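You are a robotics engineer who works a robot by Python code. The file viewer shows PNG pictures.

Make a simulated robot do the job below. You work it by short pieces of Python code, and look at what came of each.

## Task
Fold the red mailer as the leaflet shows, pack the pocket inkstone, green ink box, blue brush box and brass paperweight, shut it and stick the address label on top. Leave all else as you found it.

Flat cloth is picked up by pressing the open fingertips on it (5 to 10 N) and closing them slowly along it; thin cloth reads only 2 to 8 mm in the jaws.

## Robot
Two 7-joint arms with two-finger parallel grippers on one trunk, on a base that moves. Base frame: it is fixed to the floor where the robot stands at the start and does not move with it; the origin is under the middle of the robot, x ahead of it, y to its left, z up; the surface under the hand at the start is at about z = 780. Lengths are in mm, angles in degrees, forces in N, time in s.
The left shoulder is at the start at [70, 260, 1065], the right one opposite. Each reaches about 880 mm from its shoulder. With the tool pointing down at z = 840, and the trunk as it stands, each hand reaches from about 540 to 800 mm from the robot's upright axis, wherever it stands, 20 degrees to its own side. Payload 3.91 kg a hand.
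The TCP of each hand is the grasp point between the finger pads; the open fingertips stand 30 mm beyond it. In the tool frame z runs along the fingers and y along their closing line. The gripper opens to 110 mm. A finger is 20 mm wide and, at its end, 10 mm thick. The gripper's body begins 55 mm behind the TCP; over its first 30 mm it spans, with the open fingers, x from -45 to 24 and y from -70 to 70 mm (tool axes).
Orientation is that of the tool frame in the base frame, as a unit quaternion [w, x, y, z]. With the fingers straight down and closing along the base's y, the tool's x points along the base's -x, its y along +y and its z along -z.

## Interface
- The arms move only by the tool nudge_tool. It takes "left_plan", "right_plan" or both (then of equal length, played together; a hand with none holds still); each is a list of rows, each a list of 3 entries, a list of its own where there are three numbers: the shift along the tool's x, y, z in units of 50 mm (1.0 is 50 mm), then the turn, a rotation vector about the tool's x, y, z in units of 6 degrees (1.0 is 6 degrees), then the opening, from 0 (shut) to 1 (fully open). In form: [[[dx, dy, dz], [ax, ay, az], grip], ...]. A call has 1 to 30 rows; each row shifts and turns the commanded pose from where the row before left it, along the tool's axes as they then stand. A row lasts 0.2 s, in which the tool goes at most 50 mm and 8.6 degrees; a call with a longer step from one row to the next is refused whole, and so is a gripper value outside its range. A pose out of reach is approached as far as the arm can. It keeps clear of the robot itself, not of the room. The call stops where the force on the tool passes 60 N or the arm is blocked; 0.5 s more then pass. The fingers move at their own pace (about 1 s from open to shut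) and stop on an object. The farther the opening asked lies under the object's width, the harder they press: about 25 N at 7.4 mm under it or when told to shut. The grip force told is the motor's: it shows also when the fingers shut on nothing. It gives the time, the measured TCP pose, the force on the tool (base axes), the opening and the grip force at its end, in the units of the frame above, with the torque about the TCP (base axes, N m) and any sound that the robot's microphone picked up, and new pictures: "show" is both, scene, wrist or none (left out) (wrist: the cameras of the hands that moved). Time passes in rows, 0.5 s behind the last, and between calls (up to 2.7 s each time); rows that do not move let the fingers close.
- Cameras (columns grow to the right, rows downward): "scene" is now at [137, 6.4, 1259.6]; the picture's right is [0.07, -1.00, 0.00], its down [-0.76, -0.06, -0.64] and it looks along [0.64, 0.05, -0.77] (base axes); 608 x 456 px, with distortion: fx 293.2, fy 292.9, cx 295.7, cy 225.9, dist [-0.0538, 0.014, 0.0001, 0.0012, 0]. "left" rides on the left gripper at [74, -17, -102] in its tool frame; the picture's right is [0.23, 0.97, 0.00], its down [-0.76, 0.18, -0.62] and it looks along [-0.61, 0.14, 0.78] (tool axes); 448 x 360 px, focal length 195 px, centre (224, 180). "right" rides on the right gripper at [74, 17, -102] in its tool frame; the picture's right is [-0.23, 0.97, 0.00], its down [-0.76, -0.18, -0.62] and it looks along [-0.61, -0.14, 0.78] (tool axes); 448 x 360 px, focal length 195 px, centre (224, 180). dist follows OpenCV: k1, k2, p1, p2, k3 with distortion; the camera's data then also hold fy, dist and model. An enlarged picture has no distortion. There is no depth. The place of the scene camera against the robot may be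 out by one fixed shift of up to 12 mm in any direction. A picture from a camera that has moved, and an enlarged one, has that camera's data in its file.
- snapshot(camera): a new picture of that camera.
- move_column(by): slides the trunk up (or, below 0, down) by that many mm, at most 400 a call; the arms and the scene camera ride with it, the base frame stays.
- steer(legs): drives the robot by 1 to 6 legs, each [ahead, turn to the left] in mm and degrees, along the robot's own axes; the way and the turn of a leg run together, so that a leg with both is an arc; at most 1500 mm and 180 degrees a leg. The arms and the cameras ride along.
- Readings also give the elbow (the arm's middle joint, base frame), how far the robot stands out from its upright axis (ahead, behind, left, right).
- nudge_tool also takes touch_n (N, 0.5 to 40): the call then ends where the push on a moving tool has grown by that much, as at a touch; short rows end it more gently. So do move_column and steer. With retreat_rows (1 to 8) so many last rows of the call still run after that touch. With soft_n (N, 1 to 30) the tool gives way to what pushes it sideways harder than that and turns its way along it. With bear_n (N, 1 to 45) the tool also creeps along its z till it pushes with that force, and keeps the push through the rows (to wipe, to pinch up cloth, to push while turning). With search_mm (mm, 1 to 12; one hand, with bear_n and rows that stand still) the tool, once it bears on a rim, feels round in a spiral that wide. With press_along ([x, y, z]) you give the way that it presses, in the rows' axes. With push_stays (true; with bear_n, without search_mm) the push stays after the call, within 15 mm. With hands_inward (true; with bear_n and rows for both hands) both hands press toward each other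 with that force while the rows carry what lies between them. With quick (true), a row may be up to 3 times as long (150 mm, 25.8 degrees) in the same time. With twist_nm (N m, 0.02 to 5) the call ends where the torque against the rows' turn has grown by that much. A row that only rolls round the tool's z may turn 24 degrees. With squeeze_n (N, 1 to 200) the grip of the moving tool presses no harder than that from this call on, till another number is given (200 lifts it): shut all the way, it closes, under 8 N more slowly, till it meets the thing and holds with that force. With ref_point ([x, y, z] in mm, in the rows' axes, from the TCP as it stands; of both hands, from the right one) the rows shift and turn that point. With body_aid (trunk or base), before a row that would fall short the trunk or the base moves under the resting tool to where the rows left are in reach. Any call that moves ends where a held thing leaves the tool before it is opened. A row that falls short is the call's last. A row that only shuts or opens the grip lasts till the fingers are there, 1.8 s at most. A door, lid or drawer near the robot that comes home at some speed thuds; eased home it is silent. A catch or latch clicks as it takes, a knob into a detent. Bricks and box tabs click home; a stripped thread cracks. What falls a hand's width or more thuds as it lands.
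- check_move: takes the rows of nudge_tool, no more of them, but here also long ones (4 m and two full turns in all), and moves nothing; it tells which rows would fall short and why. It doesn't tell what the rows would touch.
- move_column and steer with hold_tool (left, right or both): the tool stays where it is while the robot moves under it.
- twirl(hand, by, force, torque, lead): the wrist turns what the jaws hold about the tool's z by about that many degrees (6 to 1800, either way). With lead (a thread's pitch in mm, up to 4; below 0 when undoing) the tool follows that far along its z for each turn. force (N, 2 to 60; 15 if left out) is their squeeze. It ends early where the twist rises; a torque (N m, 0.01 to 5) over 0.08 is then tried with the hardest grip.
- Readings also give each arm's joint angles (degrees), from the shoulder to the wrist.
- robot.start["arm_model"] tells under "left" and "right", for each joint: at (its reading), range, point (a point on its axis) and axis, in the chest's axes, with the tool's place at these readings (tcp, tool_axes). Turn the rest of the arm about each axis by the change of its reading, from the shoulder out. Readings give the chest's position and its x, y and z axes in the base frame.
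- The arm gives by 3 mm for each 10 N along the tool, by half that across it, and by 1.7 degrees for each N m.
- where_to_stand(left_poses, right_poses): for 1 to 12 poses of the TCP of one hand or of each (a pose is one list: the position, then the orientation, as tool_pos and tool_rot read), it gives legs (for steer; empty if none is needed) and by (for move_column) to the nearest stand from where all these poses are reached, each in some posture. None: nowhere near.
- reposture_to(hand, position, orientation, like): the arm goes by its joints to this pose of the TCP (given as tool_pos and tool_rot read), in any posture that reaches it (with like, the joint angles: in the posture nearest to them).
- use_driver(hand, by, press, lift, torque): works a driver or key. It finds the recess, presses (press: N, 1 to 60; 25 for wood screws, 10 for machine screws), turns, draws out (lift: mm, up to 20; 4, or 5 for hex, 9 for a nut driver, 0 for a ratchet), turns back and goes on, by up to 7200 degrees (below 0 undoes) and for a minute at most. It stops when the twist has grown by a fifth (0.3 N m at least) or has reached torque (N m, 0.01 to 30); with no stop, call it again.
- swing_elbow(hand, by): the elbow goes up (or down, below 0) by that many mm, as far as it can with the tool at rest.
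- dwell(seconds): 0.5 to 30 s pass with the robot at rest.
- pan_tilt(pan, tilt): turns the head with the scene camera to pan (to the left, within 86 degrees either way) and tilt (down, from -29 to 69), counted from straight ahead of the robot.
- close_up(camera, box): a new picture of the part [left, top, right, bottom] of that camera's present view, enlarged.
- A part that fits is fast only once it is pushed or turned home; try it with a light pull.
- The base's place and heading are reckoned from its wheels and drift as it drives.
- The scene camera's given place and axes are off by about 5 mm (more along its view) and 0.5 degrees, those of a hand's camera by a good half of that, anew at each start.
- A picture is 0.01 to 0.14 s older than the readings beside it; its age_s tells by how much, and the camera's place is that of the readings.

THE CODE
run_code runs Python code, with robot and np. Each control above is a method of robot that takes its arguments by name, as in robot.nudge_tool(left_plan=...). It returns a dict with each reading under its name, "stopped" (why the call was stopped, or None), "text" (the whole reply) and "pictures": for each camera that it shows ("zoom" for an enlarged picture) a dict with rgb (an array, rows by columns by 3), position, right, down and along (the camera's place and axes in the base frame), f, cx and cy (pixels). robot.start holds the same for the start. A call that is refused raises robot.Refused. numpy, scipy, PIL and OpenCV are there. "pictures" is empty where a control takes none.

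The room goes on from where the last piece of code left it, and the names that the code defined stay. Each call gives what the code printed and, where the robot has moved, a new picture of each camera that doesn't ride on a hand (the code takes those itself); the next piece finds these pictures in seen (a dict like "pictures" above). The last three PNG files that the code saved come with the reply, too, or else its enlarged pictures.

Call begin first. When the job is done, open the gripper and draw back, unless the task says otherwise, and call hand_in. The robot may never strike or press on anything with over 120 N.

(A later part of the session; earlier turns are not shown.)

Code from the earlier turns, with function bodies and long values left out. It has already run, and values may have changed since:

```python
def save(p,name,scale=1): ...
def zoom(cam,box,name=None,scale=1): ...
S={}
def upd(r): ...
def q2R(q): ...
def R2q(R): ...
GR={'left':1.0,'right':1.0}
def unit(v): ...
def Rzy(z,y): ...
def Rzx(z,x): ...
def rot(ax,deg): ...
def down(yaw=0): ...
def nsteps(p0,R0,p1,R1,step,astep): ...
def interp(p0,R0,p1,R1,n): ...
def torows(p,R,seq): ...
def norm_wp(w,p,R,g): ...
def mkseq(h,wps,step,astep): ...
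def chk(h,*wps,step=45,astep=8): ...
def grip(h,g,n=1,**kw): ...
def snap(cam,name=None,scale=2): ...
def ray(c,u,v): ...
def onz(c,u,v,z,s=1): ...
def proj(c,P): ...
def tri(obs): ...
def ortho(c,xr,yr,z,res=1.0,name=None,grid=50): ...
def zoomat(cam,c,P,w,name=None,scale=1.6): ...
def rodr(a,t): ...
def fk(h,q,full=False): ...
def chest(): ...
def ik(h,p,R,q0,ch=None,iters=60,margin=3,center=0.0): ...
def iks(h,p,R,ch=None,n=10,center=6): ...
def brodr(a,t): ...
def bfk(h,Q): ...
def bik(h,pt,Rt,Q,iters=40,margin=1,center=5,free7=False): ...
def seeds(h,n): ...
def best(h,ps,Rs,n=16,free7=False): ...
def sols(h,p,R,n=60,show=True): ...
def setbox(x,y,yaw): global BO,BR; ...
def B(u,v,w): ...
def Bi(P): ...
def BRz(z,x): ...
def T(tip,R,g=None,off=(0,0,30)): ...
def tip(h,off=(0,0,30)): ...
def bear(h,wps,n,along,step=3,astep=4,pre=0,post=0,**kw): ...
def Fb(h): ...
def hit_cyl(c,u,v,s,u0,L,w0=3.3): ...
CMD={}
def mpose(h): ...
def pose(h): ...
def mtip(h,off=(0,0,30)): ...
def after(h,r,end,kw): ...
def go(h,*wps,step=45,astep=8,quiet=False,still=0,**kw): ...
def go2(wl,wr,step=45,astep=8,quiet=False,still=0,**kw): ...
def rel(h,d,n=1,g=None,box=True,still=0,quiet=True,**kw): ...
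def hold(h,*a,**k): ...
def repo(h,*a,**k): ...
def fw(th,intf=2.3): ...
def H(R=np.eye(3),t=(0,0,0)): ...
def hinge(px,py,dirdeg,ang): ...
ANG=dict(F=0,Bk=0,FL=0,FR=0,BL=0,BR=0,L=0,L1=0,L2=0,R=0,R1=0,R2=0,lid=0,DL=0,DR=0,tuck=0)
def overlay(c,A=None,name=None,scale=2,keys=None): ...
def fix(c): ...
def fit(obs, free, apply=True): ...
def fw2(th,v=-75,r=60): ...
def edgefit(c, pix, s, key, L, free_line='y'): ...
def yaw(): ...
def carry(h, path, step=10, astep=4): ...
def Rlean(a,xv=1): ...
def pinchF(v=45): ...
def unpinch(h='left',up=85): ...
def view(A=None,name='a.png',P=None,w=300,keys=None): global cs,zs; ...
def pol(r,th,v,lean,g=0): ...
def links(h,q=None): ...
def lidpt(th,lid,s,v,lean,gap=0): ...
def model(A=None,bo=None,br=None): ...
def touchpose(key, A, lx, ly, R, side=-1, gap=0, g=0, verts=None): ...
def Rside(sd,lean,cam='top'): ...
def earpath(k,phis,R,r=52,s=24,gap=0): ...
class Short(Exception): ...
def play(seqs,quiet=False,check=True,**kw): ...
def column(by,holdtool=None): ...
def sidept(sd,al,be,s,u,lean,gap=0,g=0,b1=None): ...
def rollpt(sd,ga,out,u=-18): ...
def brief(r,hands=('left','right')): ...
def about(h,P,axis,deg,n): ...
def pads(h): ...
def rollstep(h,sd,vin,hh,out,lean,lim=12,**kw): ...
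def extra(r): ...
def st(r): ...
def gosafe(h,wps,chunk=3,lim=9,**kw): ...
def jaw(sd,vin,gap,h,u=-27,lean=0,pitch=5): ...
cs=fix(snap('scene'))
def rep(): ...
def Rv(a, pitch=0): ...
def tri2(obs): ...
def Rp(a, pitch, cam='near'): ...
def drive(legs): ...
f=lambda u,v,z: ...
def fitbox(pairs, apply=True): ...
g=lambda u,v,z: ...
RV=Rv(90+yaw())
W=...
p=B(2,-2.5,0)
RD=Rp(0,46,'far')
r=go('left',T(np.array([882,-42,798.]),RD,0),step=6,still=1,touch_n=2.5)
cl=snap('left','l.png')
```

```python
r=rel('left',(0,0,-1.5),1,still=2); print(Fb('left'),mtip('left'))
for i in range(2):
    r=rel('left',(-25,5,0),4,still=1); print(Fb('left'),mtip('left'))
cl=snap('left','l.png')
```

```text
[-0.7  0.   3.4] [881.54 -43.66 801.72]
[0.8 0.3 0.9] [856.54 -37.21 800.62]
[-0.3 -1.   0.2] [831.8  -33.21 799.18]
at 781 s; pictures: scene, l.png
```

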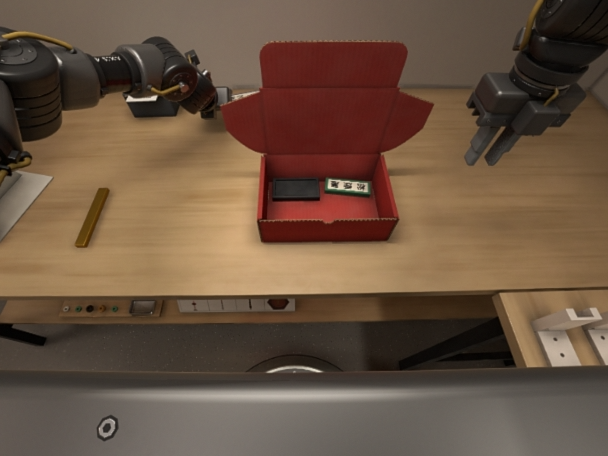

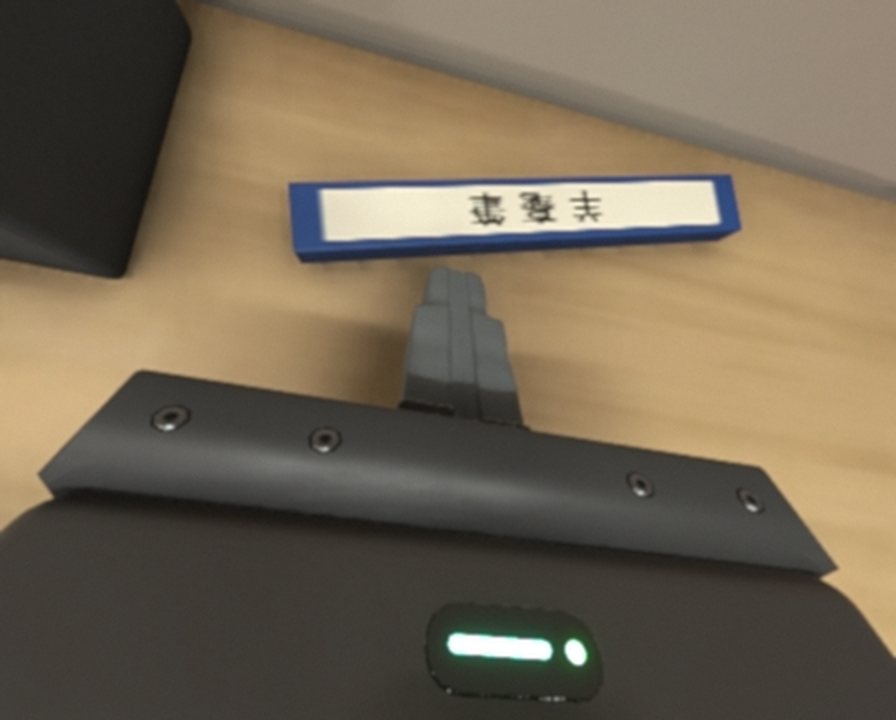

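```python
Q=[onz(cl,u,v,795,2) for u,v in ((294,253),(289,184),(732,175),(741,230))]
print(np.round(Q)); Cb=np.mean(Q,0); d=(Q[2]+Q[3]-Q[0]-Q[1]); d/=np.linalg.norm(d); print(Cb,np.degrees(np.arctan2(d[1],d[0])))
Pc=Cb-d*15
r=go('left',T(np.array([830,-35,825.]),RD,0),T(np.array([Pc[0]+8,Pc[1],820.]),RD,0),step=25,still=1,quiet=True)
r=go('left',T(np.array([Pc[0]+9,Pc[1],798.]),RD,0),step=6,still=1,touch_n=2.5,quiet=True); print(r['stopped'],mtip('left'))
pa=(RD.T@np.array([0,0,-1.])).tolist()
r=rel('left',(0,0,0),3,bear_n=6,press_along=pa); print(Fb('left'),mtip('left')); CMD.pop('left',None)
cl=snap('left','l.png')
```

```text
[[ 838.   28.  795.]
 [ 865.   35.  795.]
 [ 921. -159.  795.]
 [ 894. -166.  795.]]
[879.63 -65.47 795.  ] -73.77883146784927
t=784 left tipB=[390.  243.6  22.1] zB=[ 0.72  0.   -0.69] FB=[-0.1  0.6  0.8] gap=0.2 gf=18 J=[  85    2 -120   27  -32   -4  -52]
   stopped in row 5 (left hand): the force on the tool changed by as much as was asked; the commanded pose now lies on the row's line, as far along as the tool got
stopped in row 5 (left hand): the force on the tool changed by as much as was asked; the commanded pose now lies on the row's line, as far along as the tool got [884.58 -51.1  802.06]
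[1.  1.2 4.9] [884.27 -51.48 801.86]
at 785 s; pictures: scene, l.png
```

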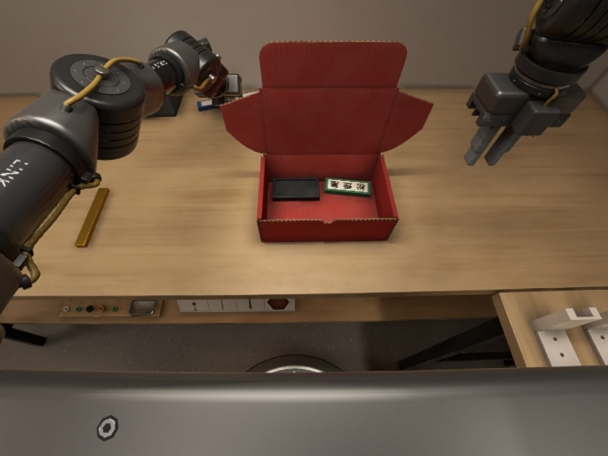

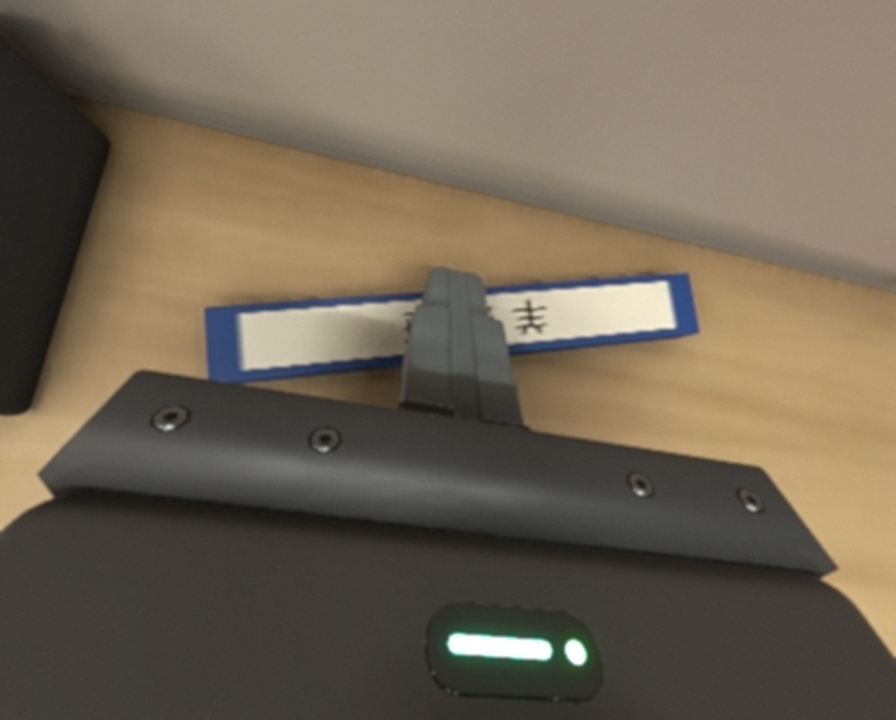

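```python
def drag(h,d,n,N):
    p,R=mpose(h); v=(R.T@np.array(d,float)/50/n).tolist(); pa=(R.T@np.array([0,0,-1.])).tolist()
    rows=[[[0,0,0],[0,0,0],GR[h]]]*2+[[v,[0,0,0],GR[h]]]*n
    r=robot.nudge_tool(**{h+'_plan':rows},bear_n=N,press_along=pa); upd(r); CMD.pop(h,None); print(r['stopped'],np.round(mtip(h),1),Fb(h)); return r
r=drag('left',(-25,4,0),10,7)
cl=snap('left','l.png')
```

```text
None [859.2 -48.9 800.3] [-1.11 -2.    4.8 ]
at 787 s; pictures: scene, l.png
```

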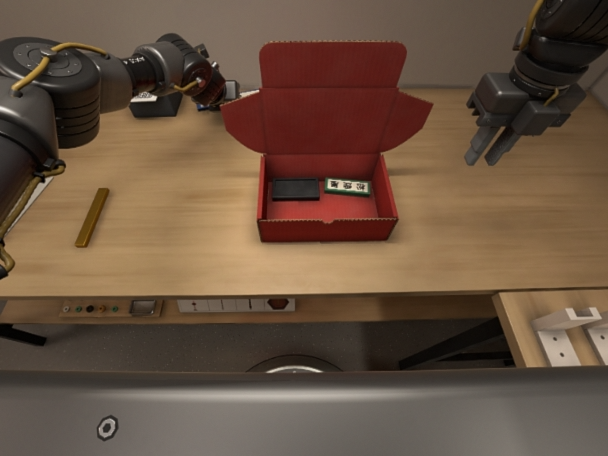

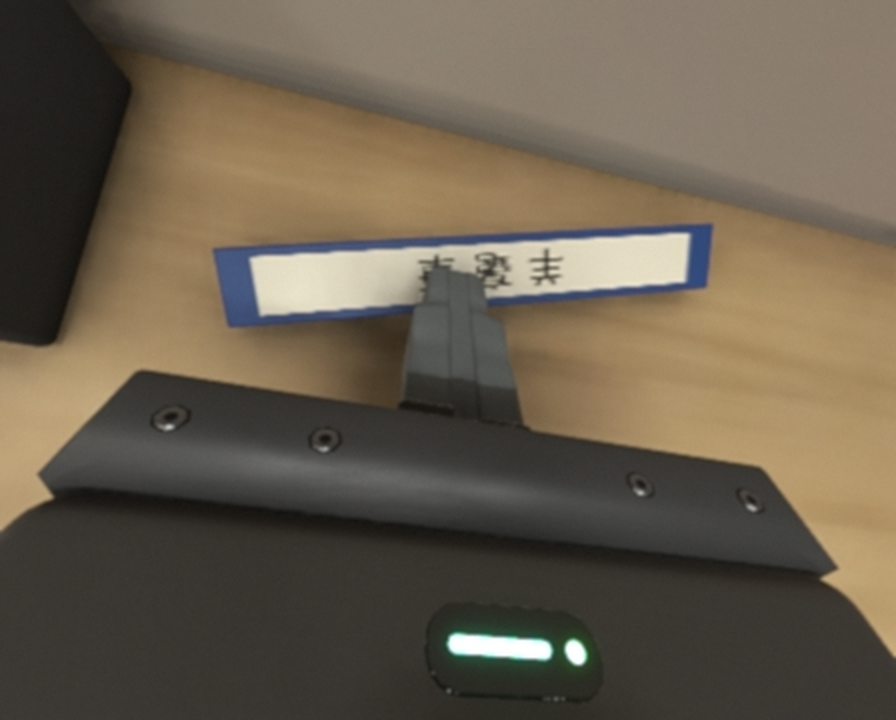

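```python
r=rel('left',(0,0,6),3); r=rel('left',(-10,10,75),3)
r=column(-55); CMD.clear()
cl=snap('left','l.png')
Q=[onz(cl,u,v,795,2) for u,v in ((294,253),)]
ortho(cl,(760,1000),(-200,120),795,0.33,'o.png',grid=20); print(mtip('left'))
```

```text
t=791 left tipB=[355.  257.2  42.3] zB=[ 0.72  0.   -0.69] FB=[-1.2  0.6  0.9] gap=0.2 gf=18 J=[  96   14 -116   56  -41  -15  -45]
 right tipB=[ -46.3 -226.6  137.4] zB=[ 0. -0. -1.] FB=[ 0.2 -0.1 -1. ] gap=22.3 gf=0 J=[ 126   43 -111  122  -80   24  -14]
[849.58 -37.59 822.26]
at 791 s; pictures: scene, l.png, o.png
```

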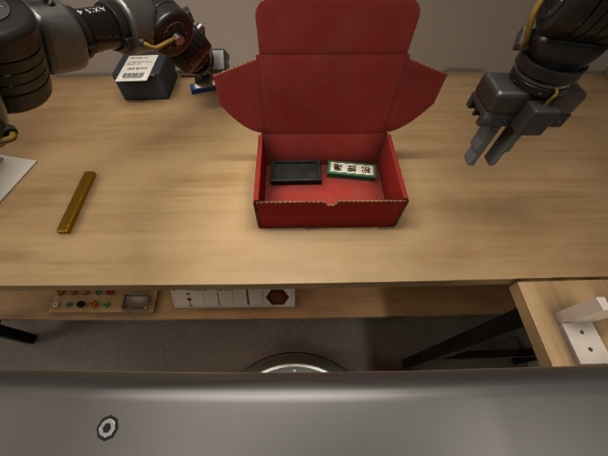

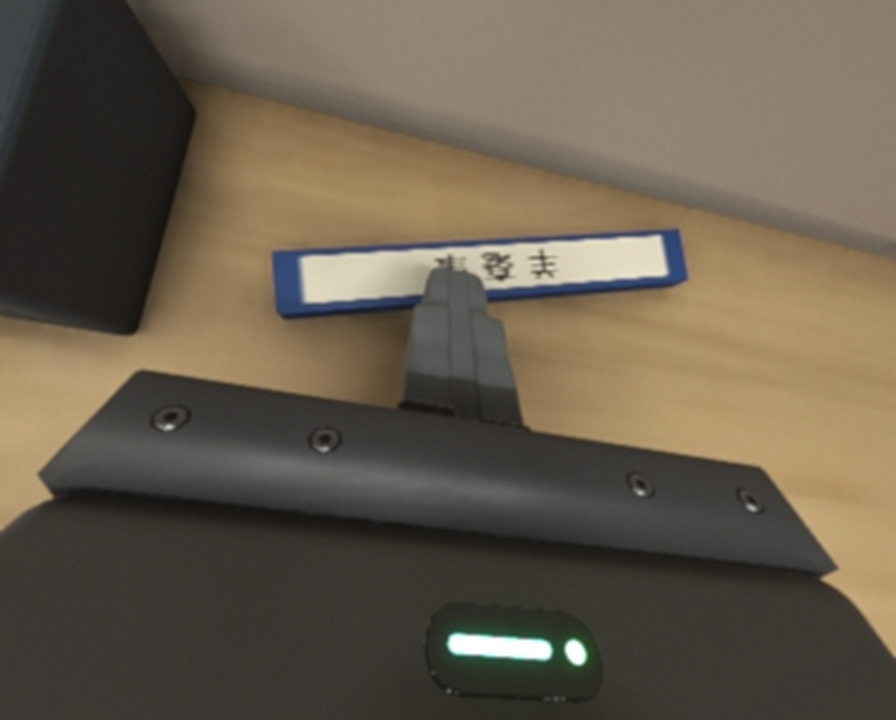

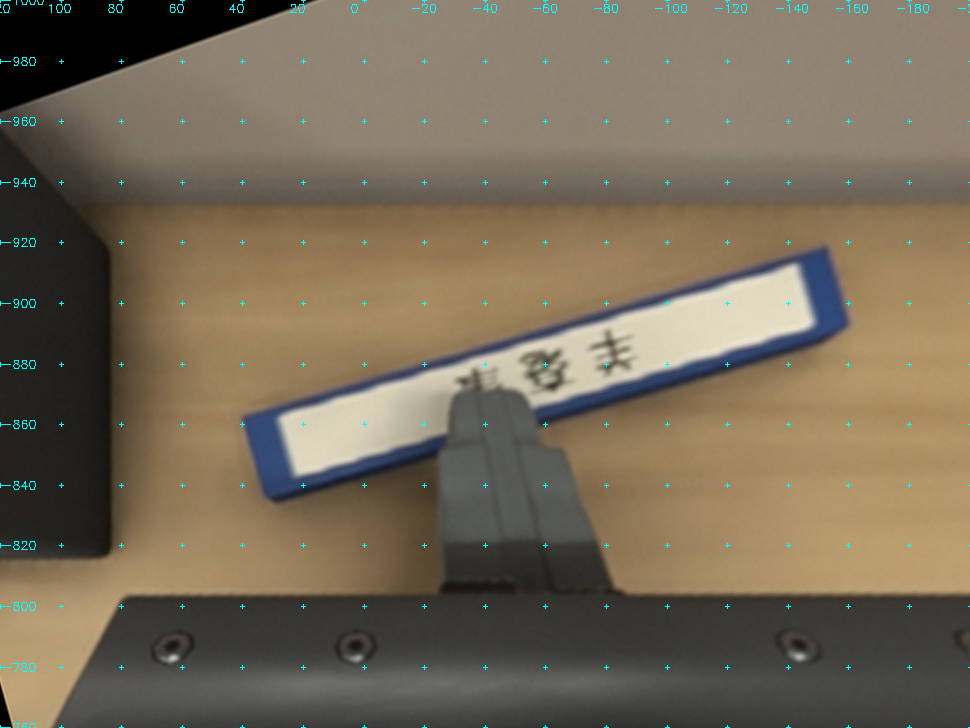

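```python
r=rel('left',(-30,10,15),2)
r=drive([[35,0]])
RH=Rp(10,42,'far')
W=[T(np.array([880,-40,835.]),RH,0.5),T(np.array([910,-38,825.]),RH,0.5)]
print(chk('left',*W,T(np.array([910,-38,793.]),RH,0.5))['text'])
r=go('left',*W,step=25,still=2)
cl=snap('left','l.png')
ortho(cl,(760,1000),(-200,120),795,0.33,'o.png',grid=20); print(mtip('left'))
```

```text
None [40.6, -224.7, -0.8] 
every row is in reach
every row is in reach
t=795 left tipB=[417.2 256.4  46.1] zB=[ 0.66  0.11 -0.74] FB=[ 0.4 -0.5  0.3] gap=54.7 gf=0 J=[  93   -1 -117   23  -49   -2  -47]
[911.72 -38.18 826.07]
at 795 s; pictures: scene, l.png, o.png
```

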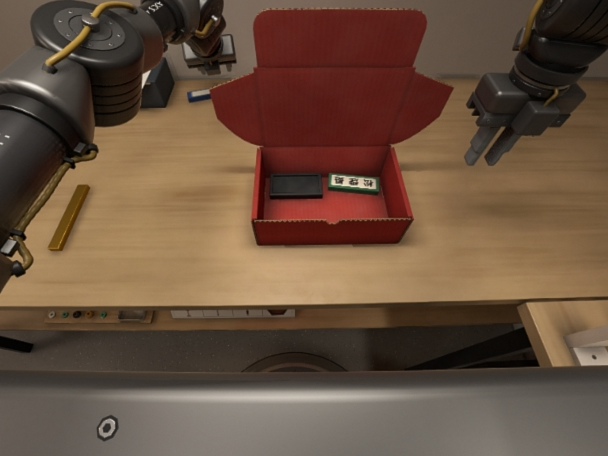

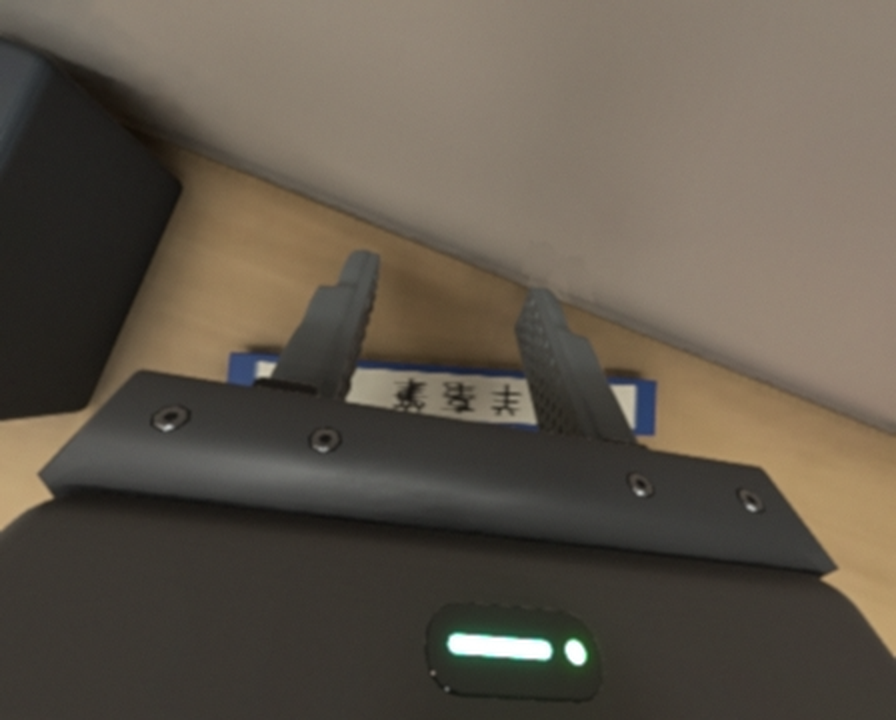

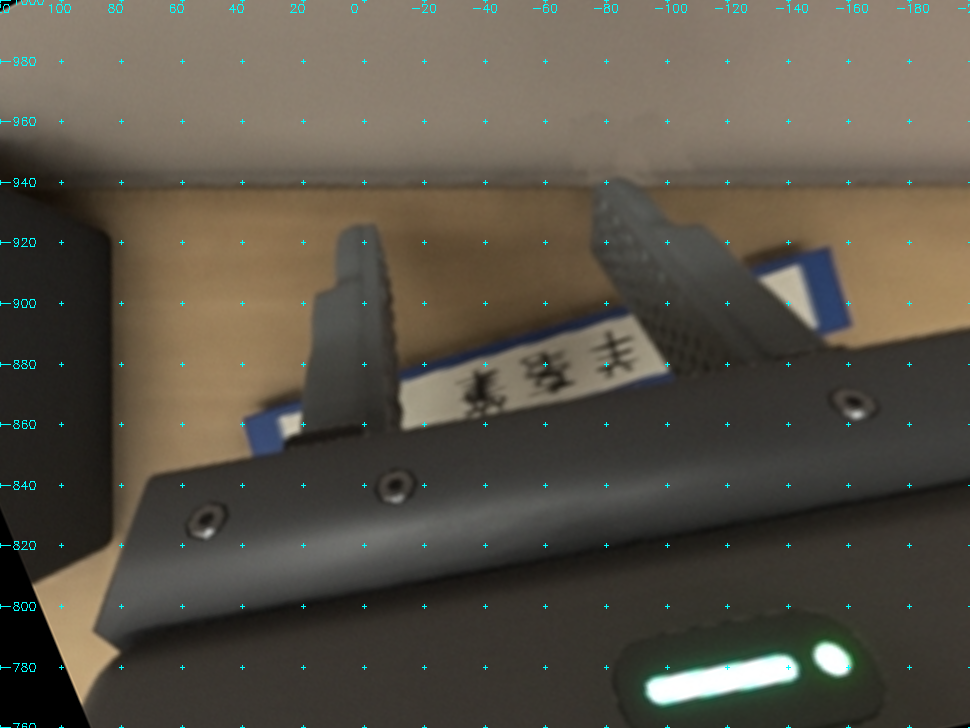

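```python
r=go('left',T(np.array([910,-38,794.]),RH,0.5),step=8,still=1,touch_n=3); print(r['stopped'])
r=go('left',T(np.array([860,-30,794.]),Rp(8,38,'far'),0.5),step=8,still=1)
cl=snap('left','l.png')
```

```text
t=797 left tipB=[415.8 256.5  13.7] zB=[ 0.66  0.11 -0.75] FB=[ 0.3 -0.2  1.1] gap=54.7 gf=0 J=[  90   -2 -118   21  -46   -2  -47]
None
t=799 left tipB=[365.  264.8  12.9] zB=[ 0.61  0.08 -0.79] FB=[0.  0.2 0.3] gap=54.7 gf=0 J=[  94   12 -112   52  -52  -14  -39]
at 799 s; pictures: scene, l.png
```

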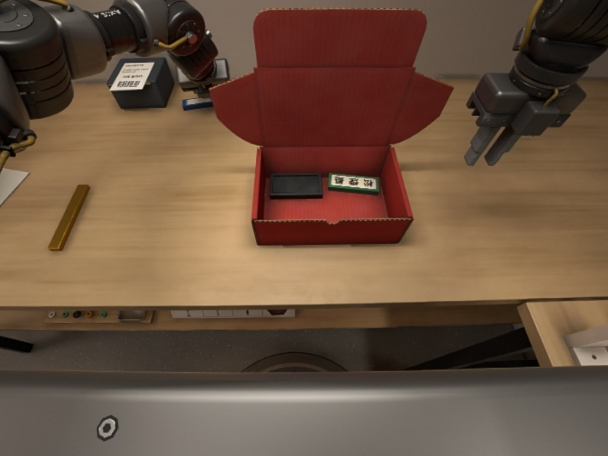

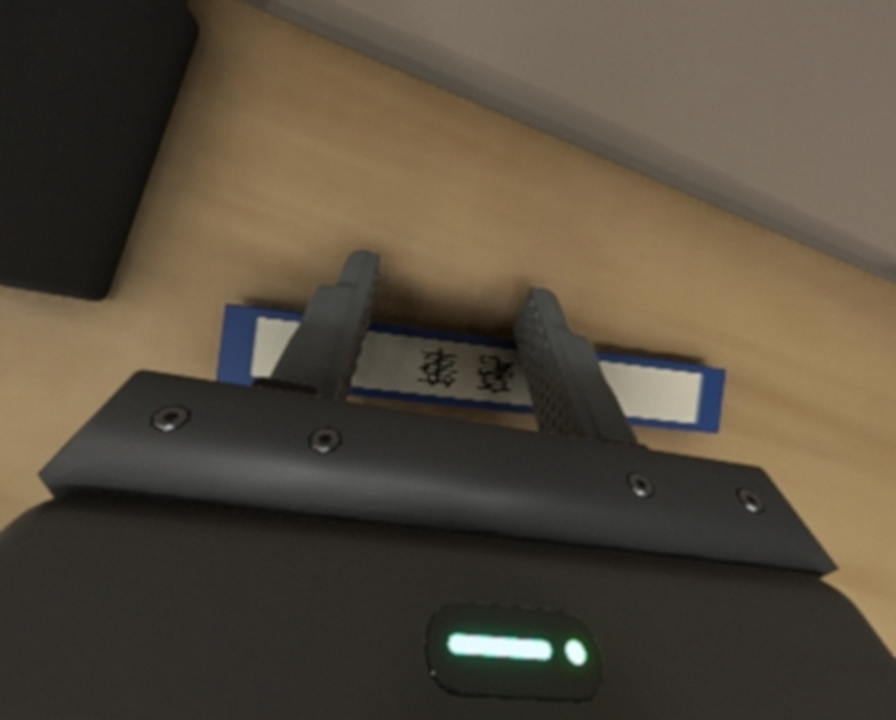

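```python
r=go('left',T(np.array([762,-10,792.5]),Rp(6,24,'far'),0.5),step=10,still=1)
r=go('left',T(np.array([770,-10,800.]),Rp(6,24,'far'),0.5),T(np.array([765,-15,850.]),Rp(6,20,'far'),0.5),T(np.array([730,-30,860.]),Rv(50),0.5),T(np.array([733,-32,845.]),Rv(97),0.5),step=25,still=2)
cl=snap('left','l.png')
ortho(cl,(660,820),(-160,100),795,0.25,'o.png',grid=20); print(mtip('left'))
```

```text
t=801 left tipB=[267.9 283.5  12.7] zB=[ 0.4   0.04 -0.91] FB=[ 0.3  0.1 -0.3] gap=54.7 gf=0 J=[  98   21 -109   72  -65   -8  -32]
t=805 left tipB=[239.7 263.4  63.3] zB=[-0.  0. -1.] FB=[ 0.6 -1.2  0. ] gap=54.7 gf=0 J=[ 106    1 -134   39  -74   44   46]
[734.19 -31.82 843.3 ]
at 805 s; pictures: scene, l.png, o.png
```

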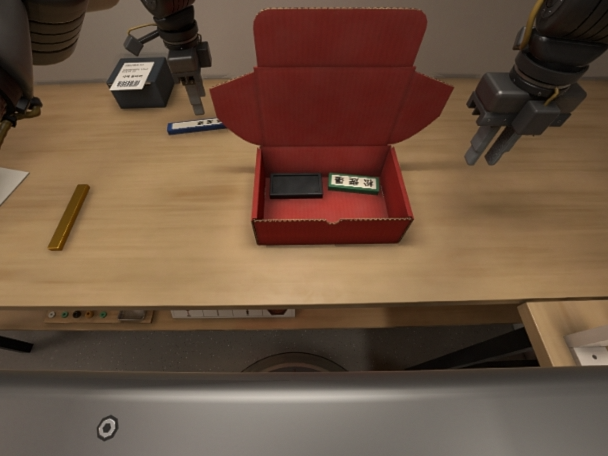

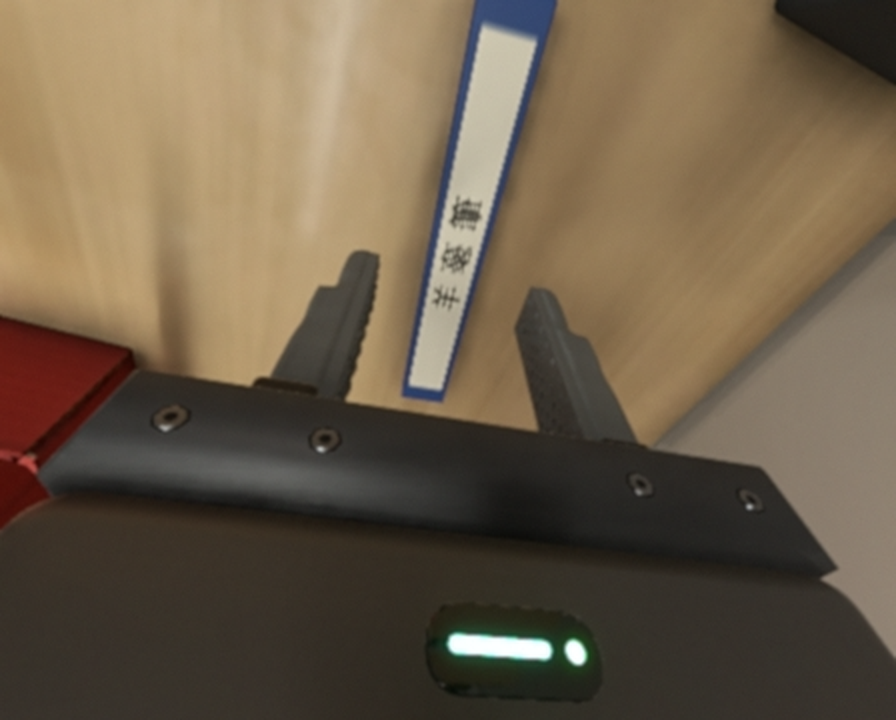

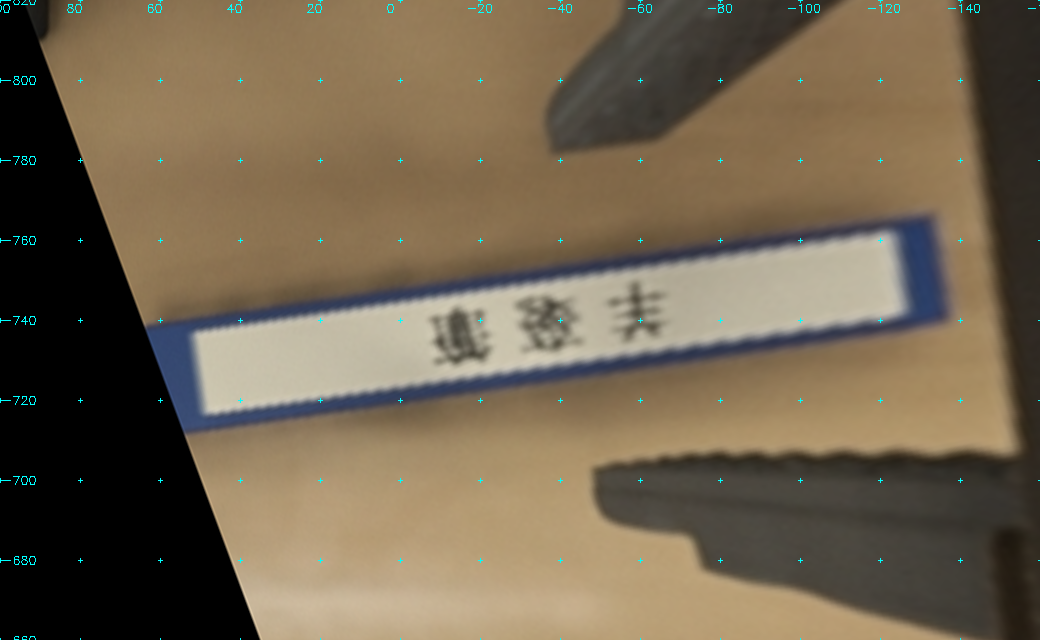

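```python
RB=Rv(97.9); PB=np.array([739.2,-37.5,0])
r=go('left',T(PB+[0,0,815],RB,0.45),T(PB+[0,0,784.5],RB,0.45),step=10,still=1,touch_n=4); print(r['stopped'],mtip('left'))
r=grip('left',0.1,1,squeeze_n=14); st(r)
zB=mtip('left')[2]-780
r=go('left',T(PB+[0,0,815],RB),step=15,still=1)
cl=snap('left','l.png')
ortho(cl,(660,820),(-160,100),795+mtip('left')[2]-780-zB,0.25,'o.png',grid=20); print(mtip('left'))
```

```text
t=808 left tipB=[244.9 259.4   4.9] zB=[-0.  0. -1.] FB=[0.2 0.1 0.3] gap=49.9 gf=0 J=[ 100    0 -134   35  -70   41   47]
None [739.45 -35.88 784.9 ]
t=810 left tipB=[244.9 259.1   5. ] zB=[-0.  0. -1.] FB=[-0.4 -0.3  0.3] gap=27.0 gf=12 J=[ 100    0 -134   35  -70   41   47]
R [ -12.33 -227.75  136.7 ] [ 0.8 -0.   0.1]  L [244.87 259.11   5.  ] [-0.4 -0.3  0.3] 
t=811 left tipB=[243.8 256.7  34.7] zB=[-0.  0. -1.] FB=[-0.3  0.2 -0.1] gap=27.0 gf=12 J=[ 102   -1 -136   35  -72   44   46]
[738.31 -38.52 814.7 ]
at 811 s; pictures: scene, l.png, o.png
```

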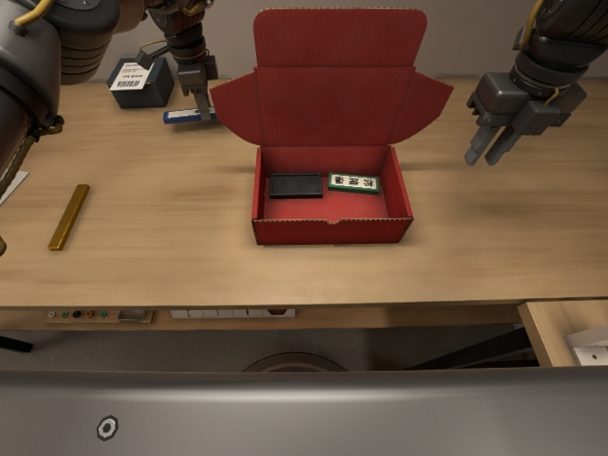

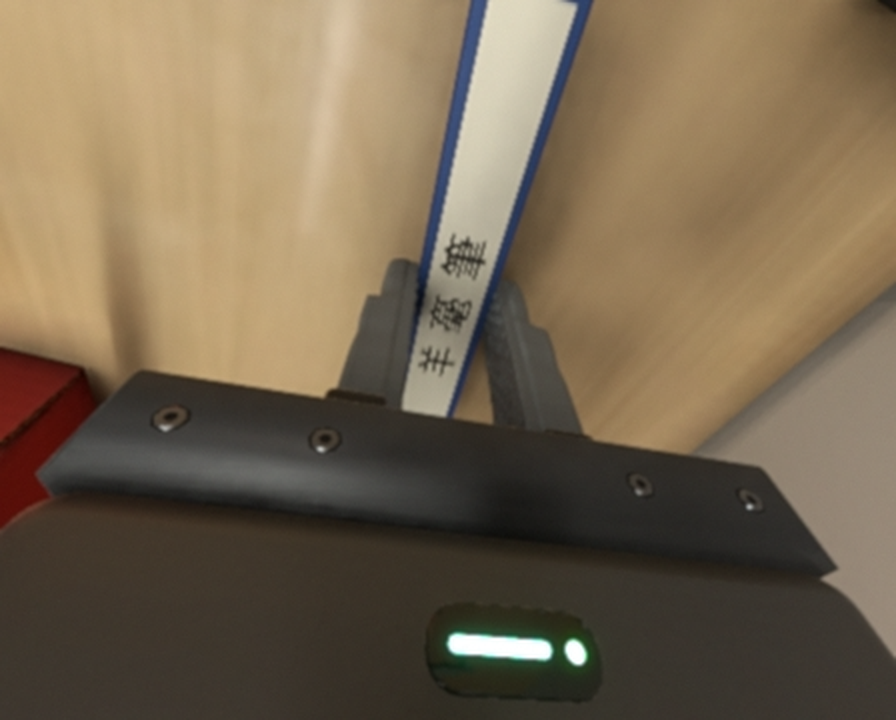

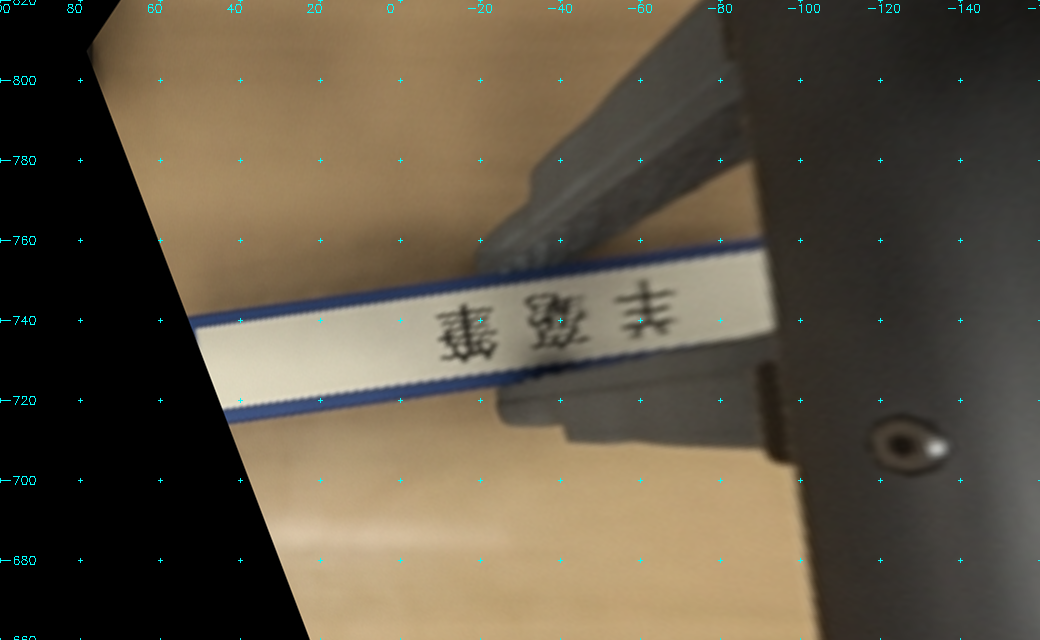

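```python
r=go('left',T(np.array([660,60,840.]),RB),step=35,quiet=True)
r=column(130); CMD.clear()
r=go('left',T(np.array([500,40,925.]),RV),T(B(-12,120,135),RV),T(B(-12,0,125),RV),step=35,still=1)
c=snap('scene','s.png')
r=go('left',T(B(-12,0,95),RV),step=20,still=2)
cl=snap('left','l.png')
z=zoomat('scene',c,B(0,0,60),160,'z1.png',1.6)
```

```text
t=814 left tipB=[168.2 354.  188.1] zB=[ 0. -0. -1.] FB=[-0.7  1.1 -0.4] gap=27.0 gf=12 J=[ 112   26 -122   76  -73   24   57]
 right tipB=[ -10.1 -227.3  265.5] zB=[ 0.  0. -1.] FB=[-0.1  0.2 -0.2] gap=22.3 gf=0 J=[ 126   43 -111  122  -80   24  -14]
t=818 left tipB=[-14.7   1.2 127.1] zB=[ 0. -0. -1.] FB=[ 0.1 -0.4 -0.7] gap=27.0 gf=12 J=[ 105  -10 -107   94  -69   13  105]
t=819 left tipB=[-14.1   1.1  96.3] zB=[ 0.  0. -1.] FB=[ 0.4 -0.3  0. ] gap=27.0 gf=12 J=[ 102  -11 -110   92  -68   10  104]
at 819 s; pictures: scene, s.png, l.png, z1.png
```

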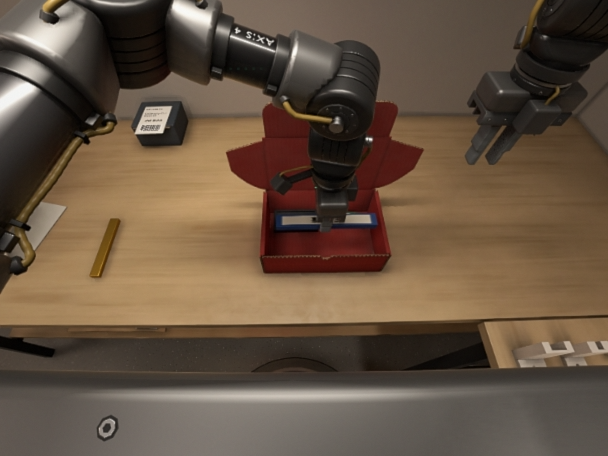

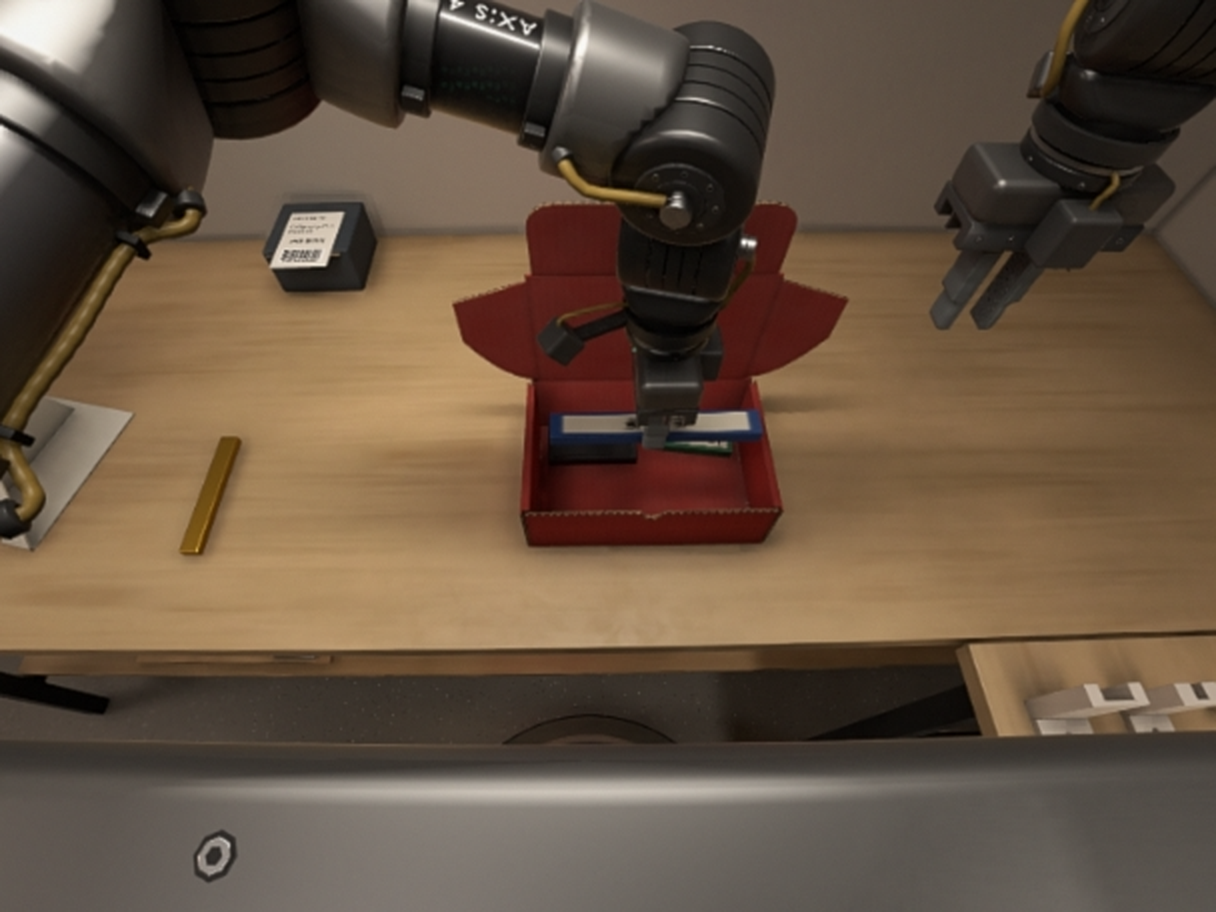

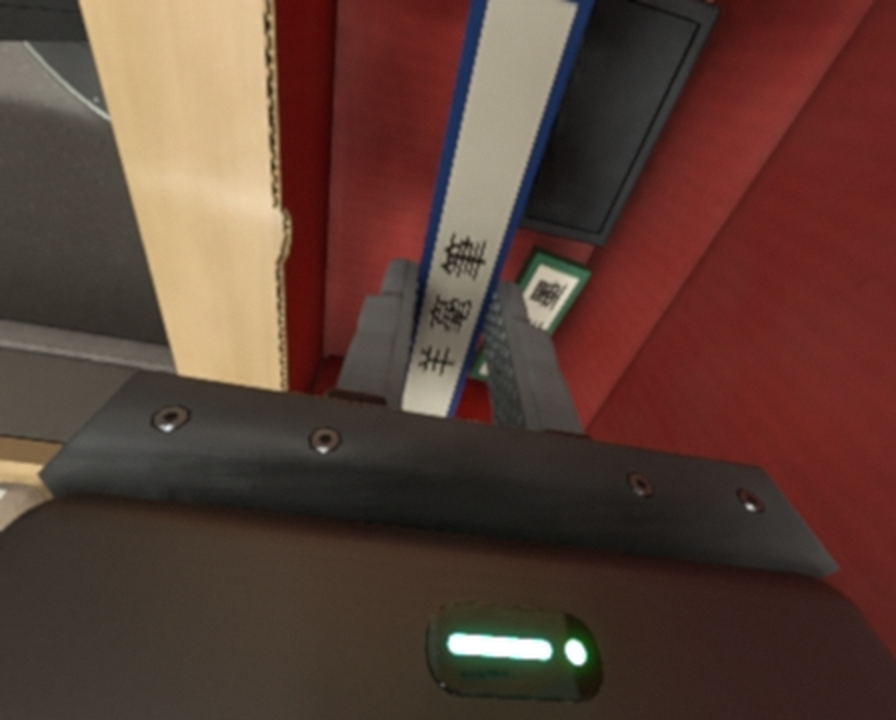

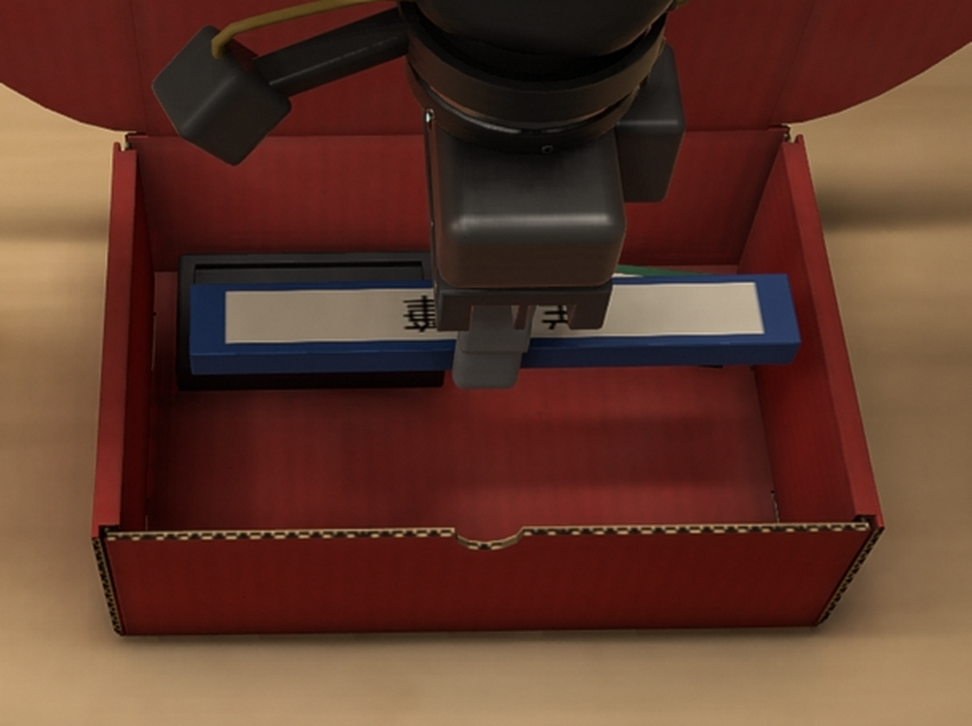

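```python
e1=Bi(onz(z,191,355,886,1.6)); e2=Bi(onz(z,801,342,886,1.6)); w1=Bi(onz(z,122,400,865,1.6)); w2=Bi(onz(z,830,400,865,1.6)); print(e1,e2,w1,w2)
dv=((w1[1]+w2[1])-(e1[1]+e2[1]))/2; print(dv)
print([np.round(Bi(onz(cl,u,v,783,2)),1) for u,v in ((325,357),(335,10))],[np.round(Bi(onz(cl,u,v,798,2)),1) for u,v in ((600,245),(716,10))])
vb=float(np.clip(1.1+dv,-6,6))
r=go('left',T(B(-10,vb,40),RV),T(B(-10,vb,6),RV),step=12,still=1,touch_n=3); print(r['stopped'],zB)
```

```text
[-22.93 102.55 106.  ] [-20.61 -97.47 106.  ] [-27.34 126.79  85.  ] [ -30.55 -110.61   85.  ]
5.5500337092938565
[array([ -79.8, -118.9,    3. ]), array([-81. ,  76.6,   3. ])] [array([72.1,  9.2, 18. ]), array([ 73. , 110.5,  18. ])]
t=823 left tipB=[-12.    6.    8.3] zB=[ 0.  0. -1.] FB=[-0.1 -0.2  0.3] gap=27.0 gf=12 J=[  91  -12 -117   86  -63    3  100]
   stopped in row 9 (left hand): the force on the tool changed by as much as was asked; the commanded pose now lies on the row's line, as far along as the tool got
stopped in row 9 (left hand): the force on the tool changed by as much as was asked; the commanded pose now lies on the row's line, as far along as the tool got 5.000240005520141
at 823 s; pictures: scene
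```

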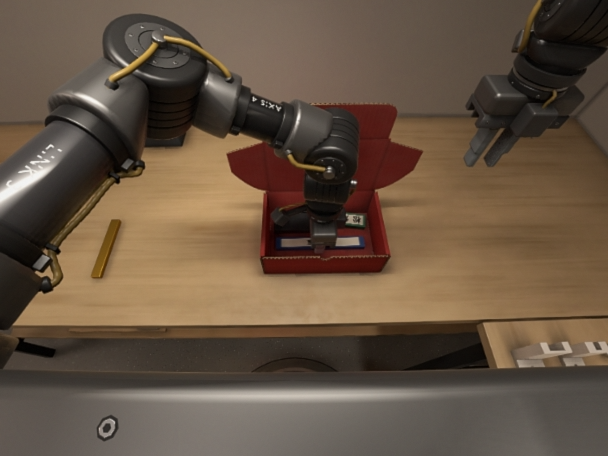

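```python
r=rel('left',(0,0,-0.5),1)
r=grip('left',33/110,1,squeeze_n=200); st(r)
r=go('left',T(B(-12,6,40),RV,33/110),step=15,quiet=True)
r=go('left',T(B(-42,6,40),RV,0),step=15,still=3)
r=go('left',T(B(-42,6,10),RV,0),step=10,still=1,touch_n=3); print(r['stopped'])
r=go('left',T(B(-20.5,6,10),RV,0),step=4,still=1,touch_n=2.5); print(r['stopped'])
r=rel('left',(-6,0,2),1)
r=go('left',T(B(-28,6,120),RV,0.4),T(B(-30,250,130),RV,0.4),step=40,still=1)
view(ANG,'a.png',B(0,0,40),160)
```

```text
t=824 left tipB=[-11.7   7.1   5.4] zB=[ 0.  0. -1.] FB=[-0.2  0.2  0.3] gap=33.1 gf=0 J=[  91  -12 -117   86  -63    3   99]
R [ -11.63 -227.25  265.6 ] [ 1.1 -1.  -1.2]  L [-11.71   7.09   5.4 ] [-0.2  0.2  0.3] 
t=827 left tipB=[-42.8   4.8  39.4] zB=[ 0.  0. -1.] FB=[ 0.5 -0.2  0.4] gap=0.0 gf=20 J=[  94  -12 -113   95  -66    2  107]
t=828 left tipB=[-41.1   6.    9.5] zB=[ 0.  0. -1.] FB=[-0.1 -0.4  0.3] gap=0.0 gf=19 J=[  91  -12 -115   92  -65    0  104]
None
t=830 left tipB=[-21.5   5.6   9.3] zB=[-0.  0. -1.] FB=[ 0.4 -0.6  0.3] gap=0.0 gf=20 J=[  92  -12 -117   88  -63    2  102]
None
t=833 left tipB=[-31.  251.3 129.2] zB=[-0. -0. -1.] FB=[ 0.3 -0.1  0.7] gap=44.0 gf=0 J=[ 107   27 -112  127  -70    4   98]
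at 833 s; pictures: scene, a.png
```

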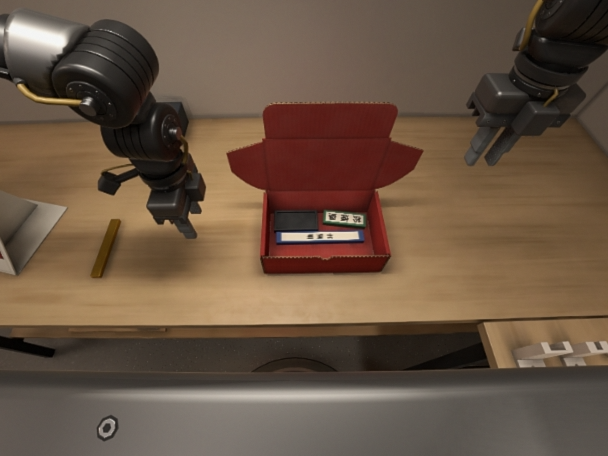

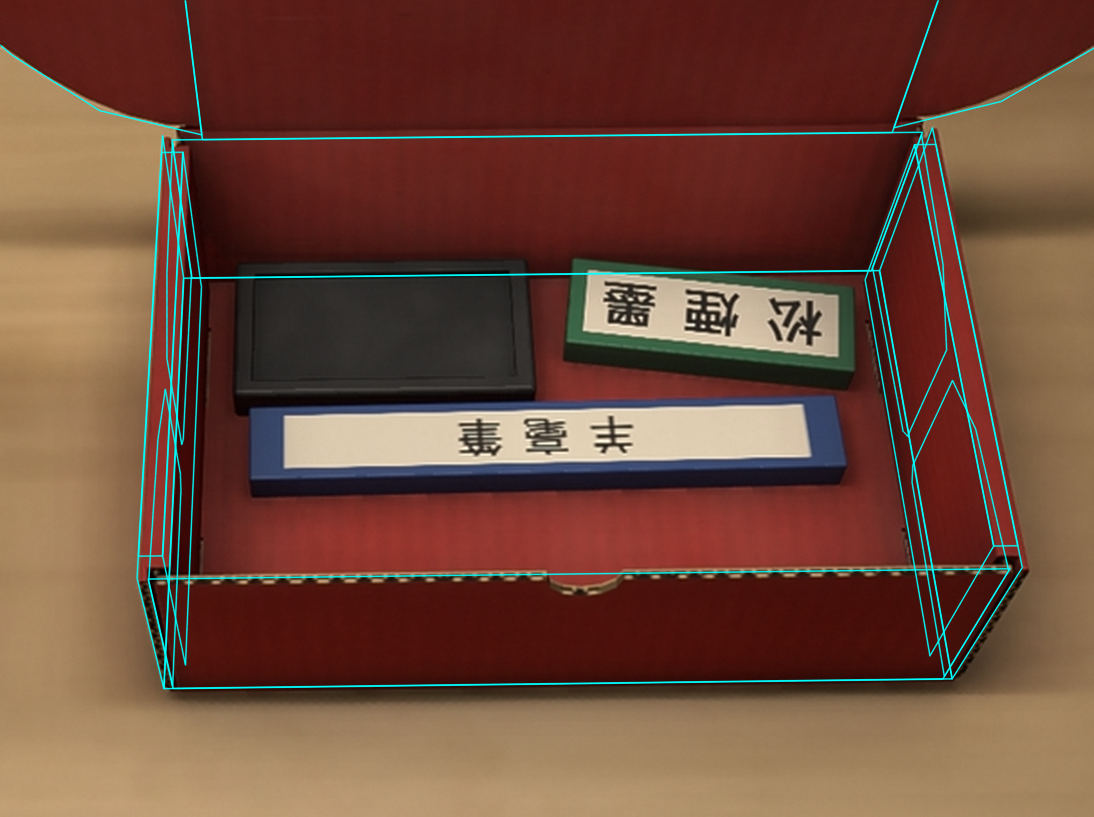

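```python
print([np.round(onz(cs,u,v,790,2)) for u,v in ((181,549),(201,549),(241,437),(220,437))])
r=go('left',T(np.array([480,120,900.]),Rv(40),0.45),T(np.array([480,205,845.]),Rv(0),0.45),step=35,still=2); print(S['left_elbow'])
cl=snap('left','l.png')
ortho(cl,(390,590),(150,260),791,0.25,'o.png',grid=20)
```

```text
[array([410., 211., 790.]), array([410., 188., 790.]), array([557., 188., 790.]), array([557., 215., 790.])]
t=836 left tipB=[-12.9 502.2  62.7] zB=[-0. -0. -1.] FB=[0.7 0.7 0.7] gap=49.9 gf=0 J=[ 104   62 -124  112  -67   -2  -42]
[318.2, 350.9, 1232.2]
at 836 s; pictures: scene, l.png, o.png
```

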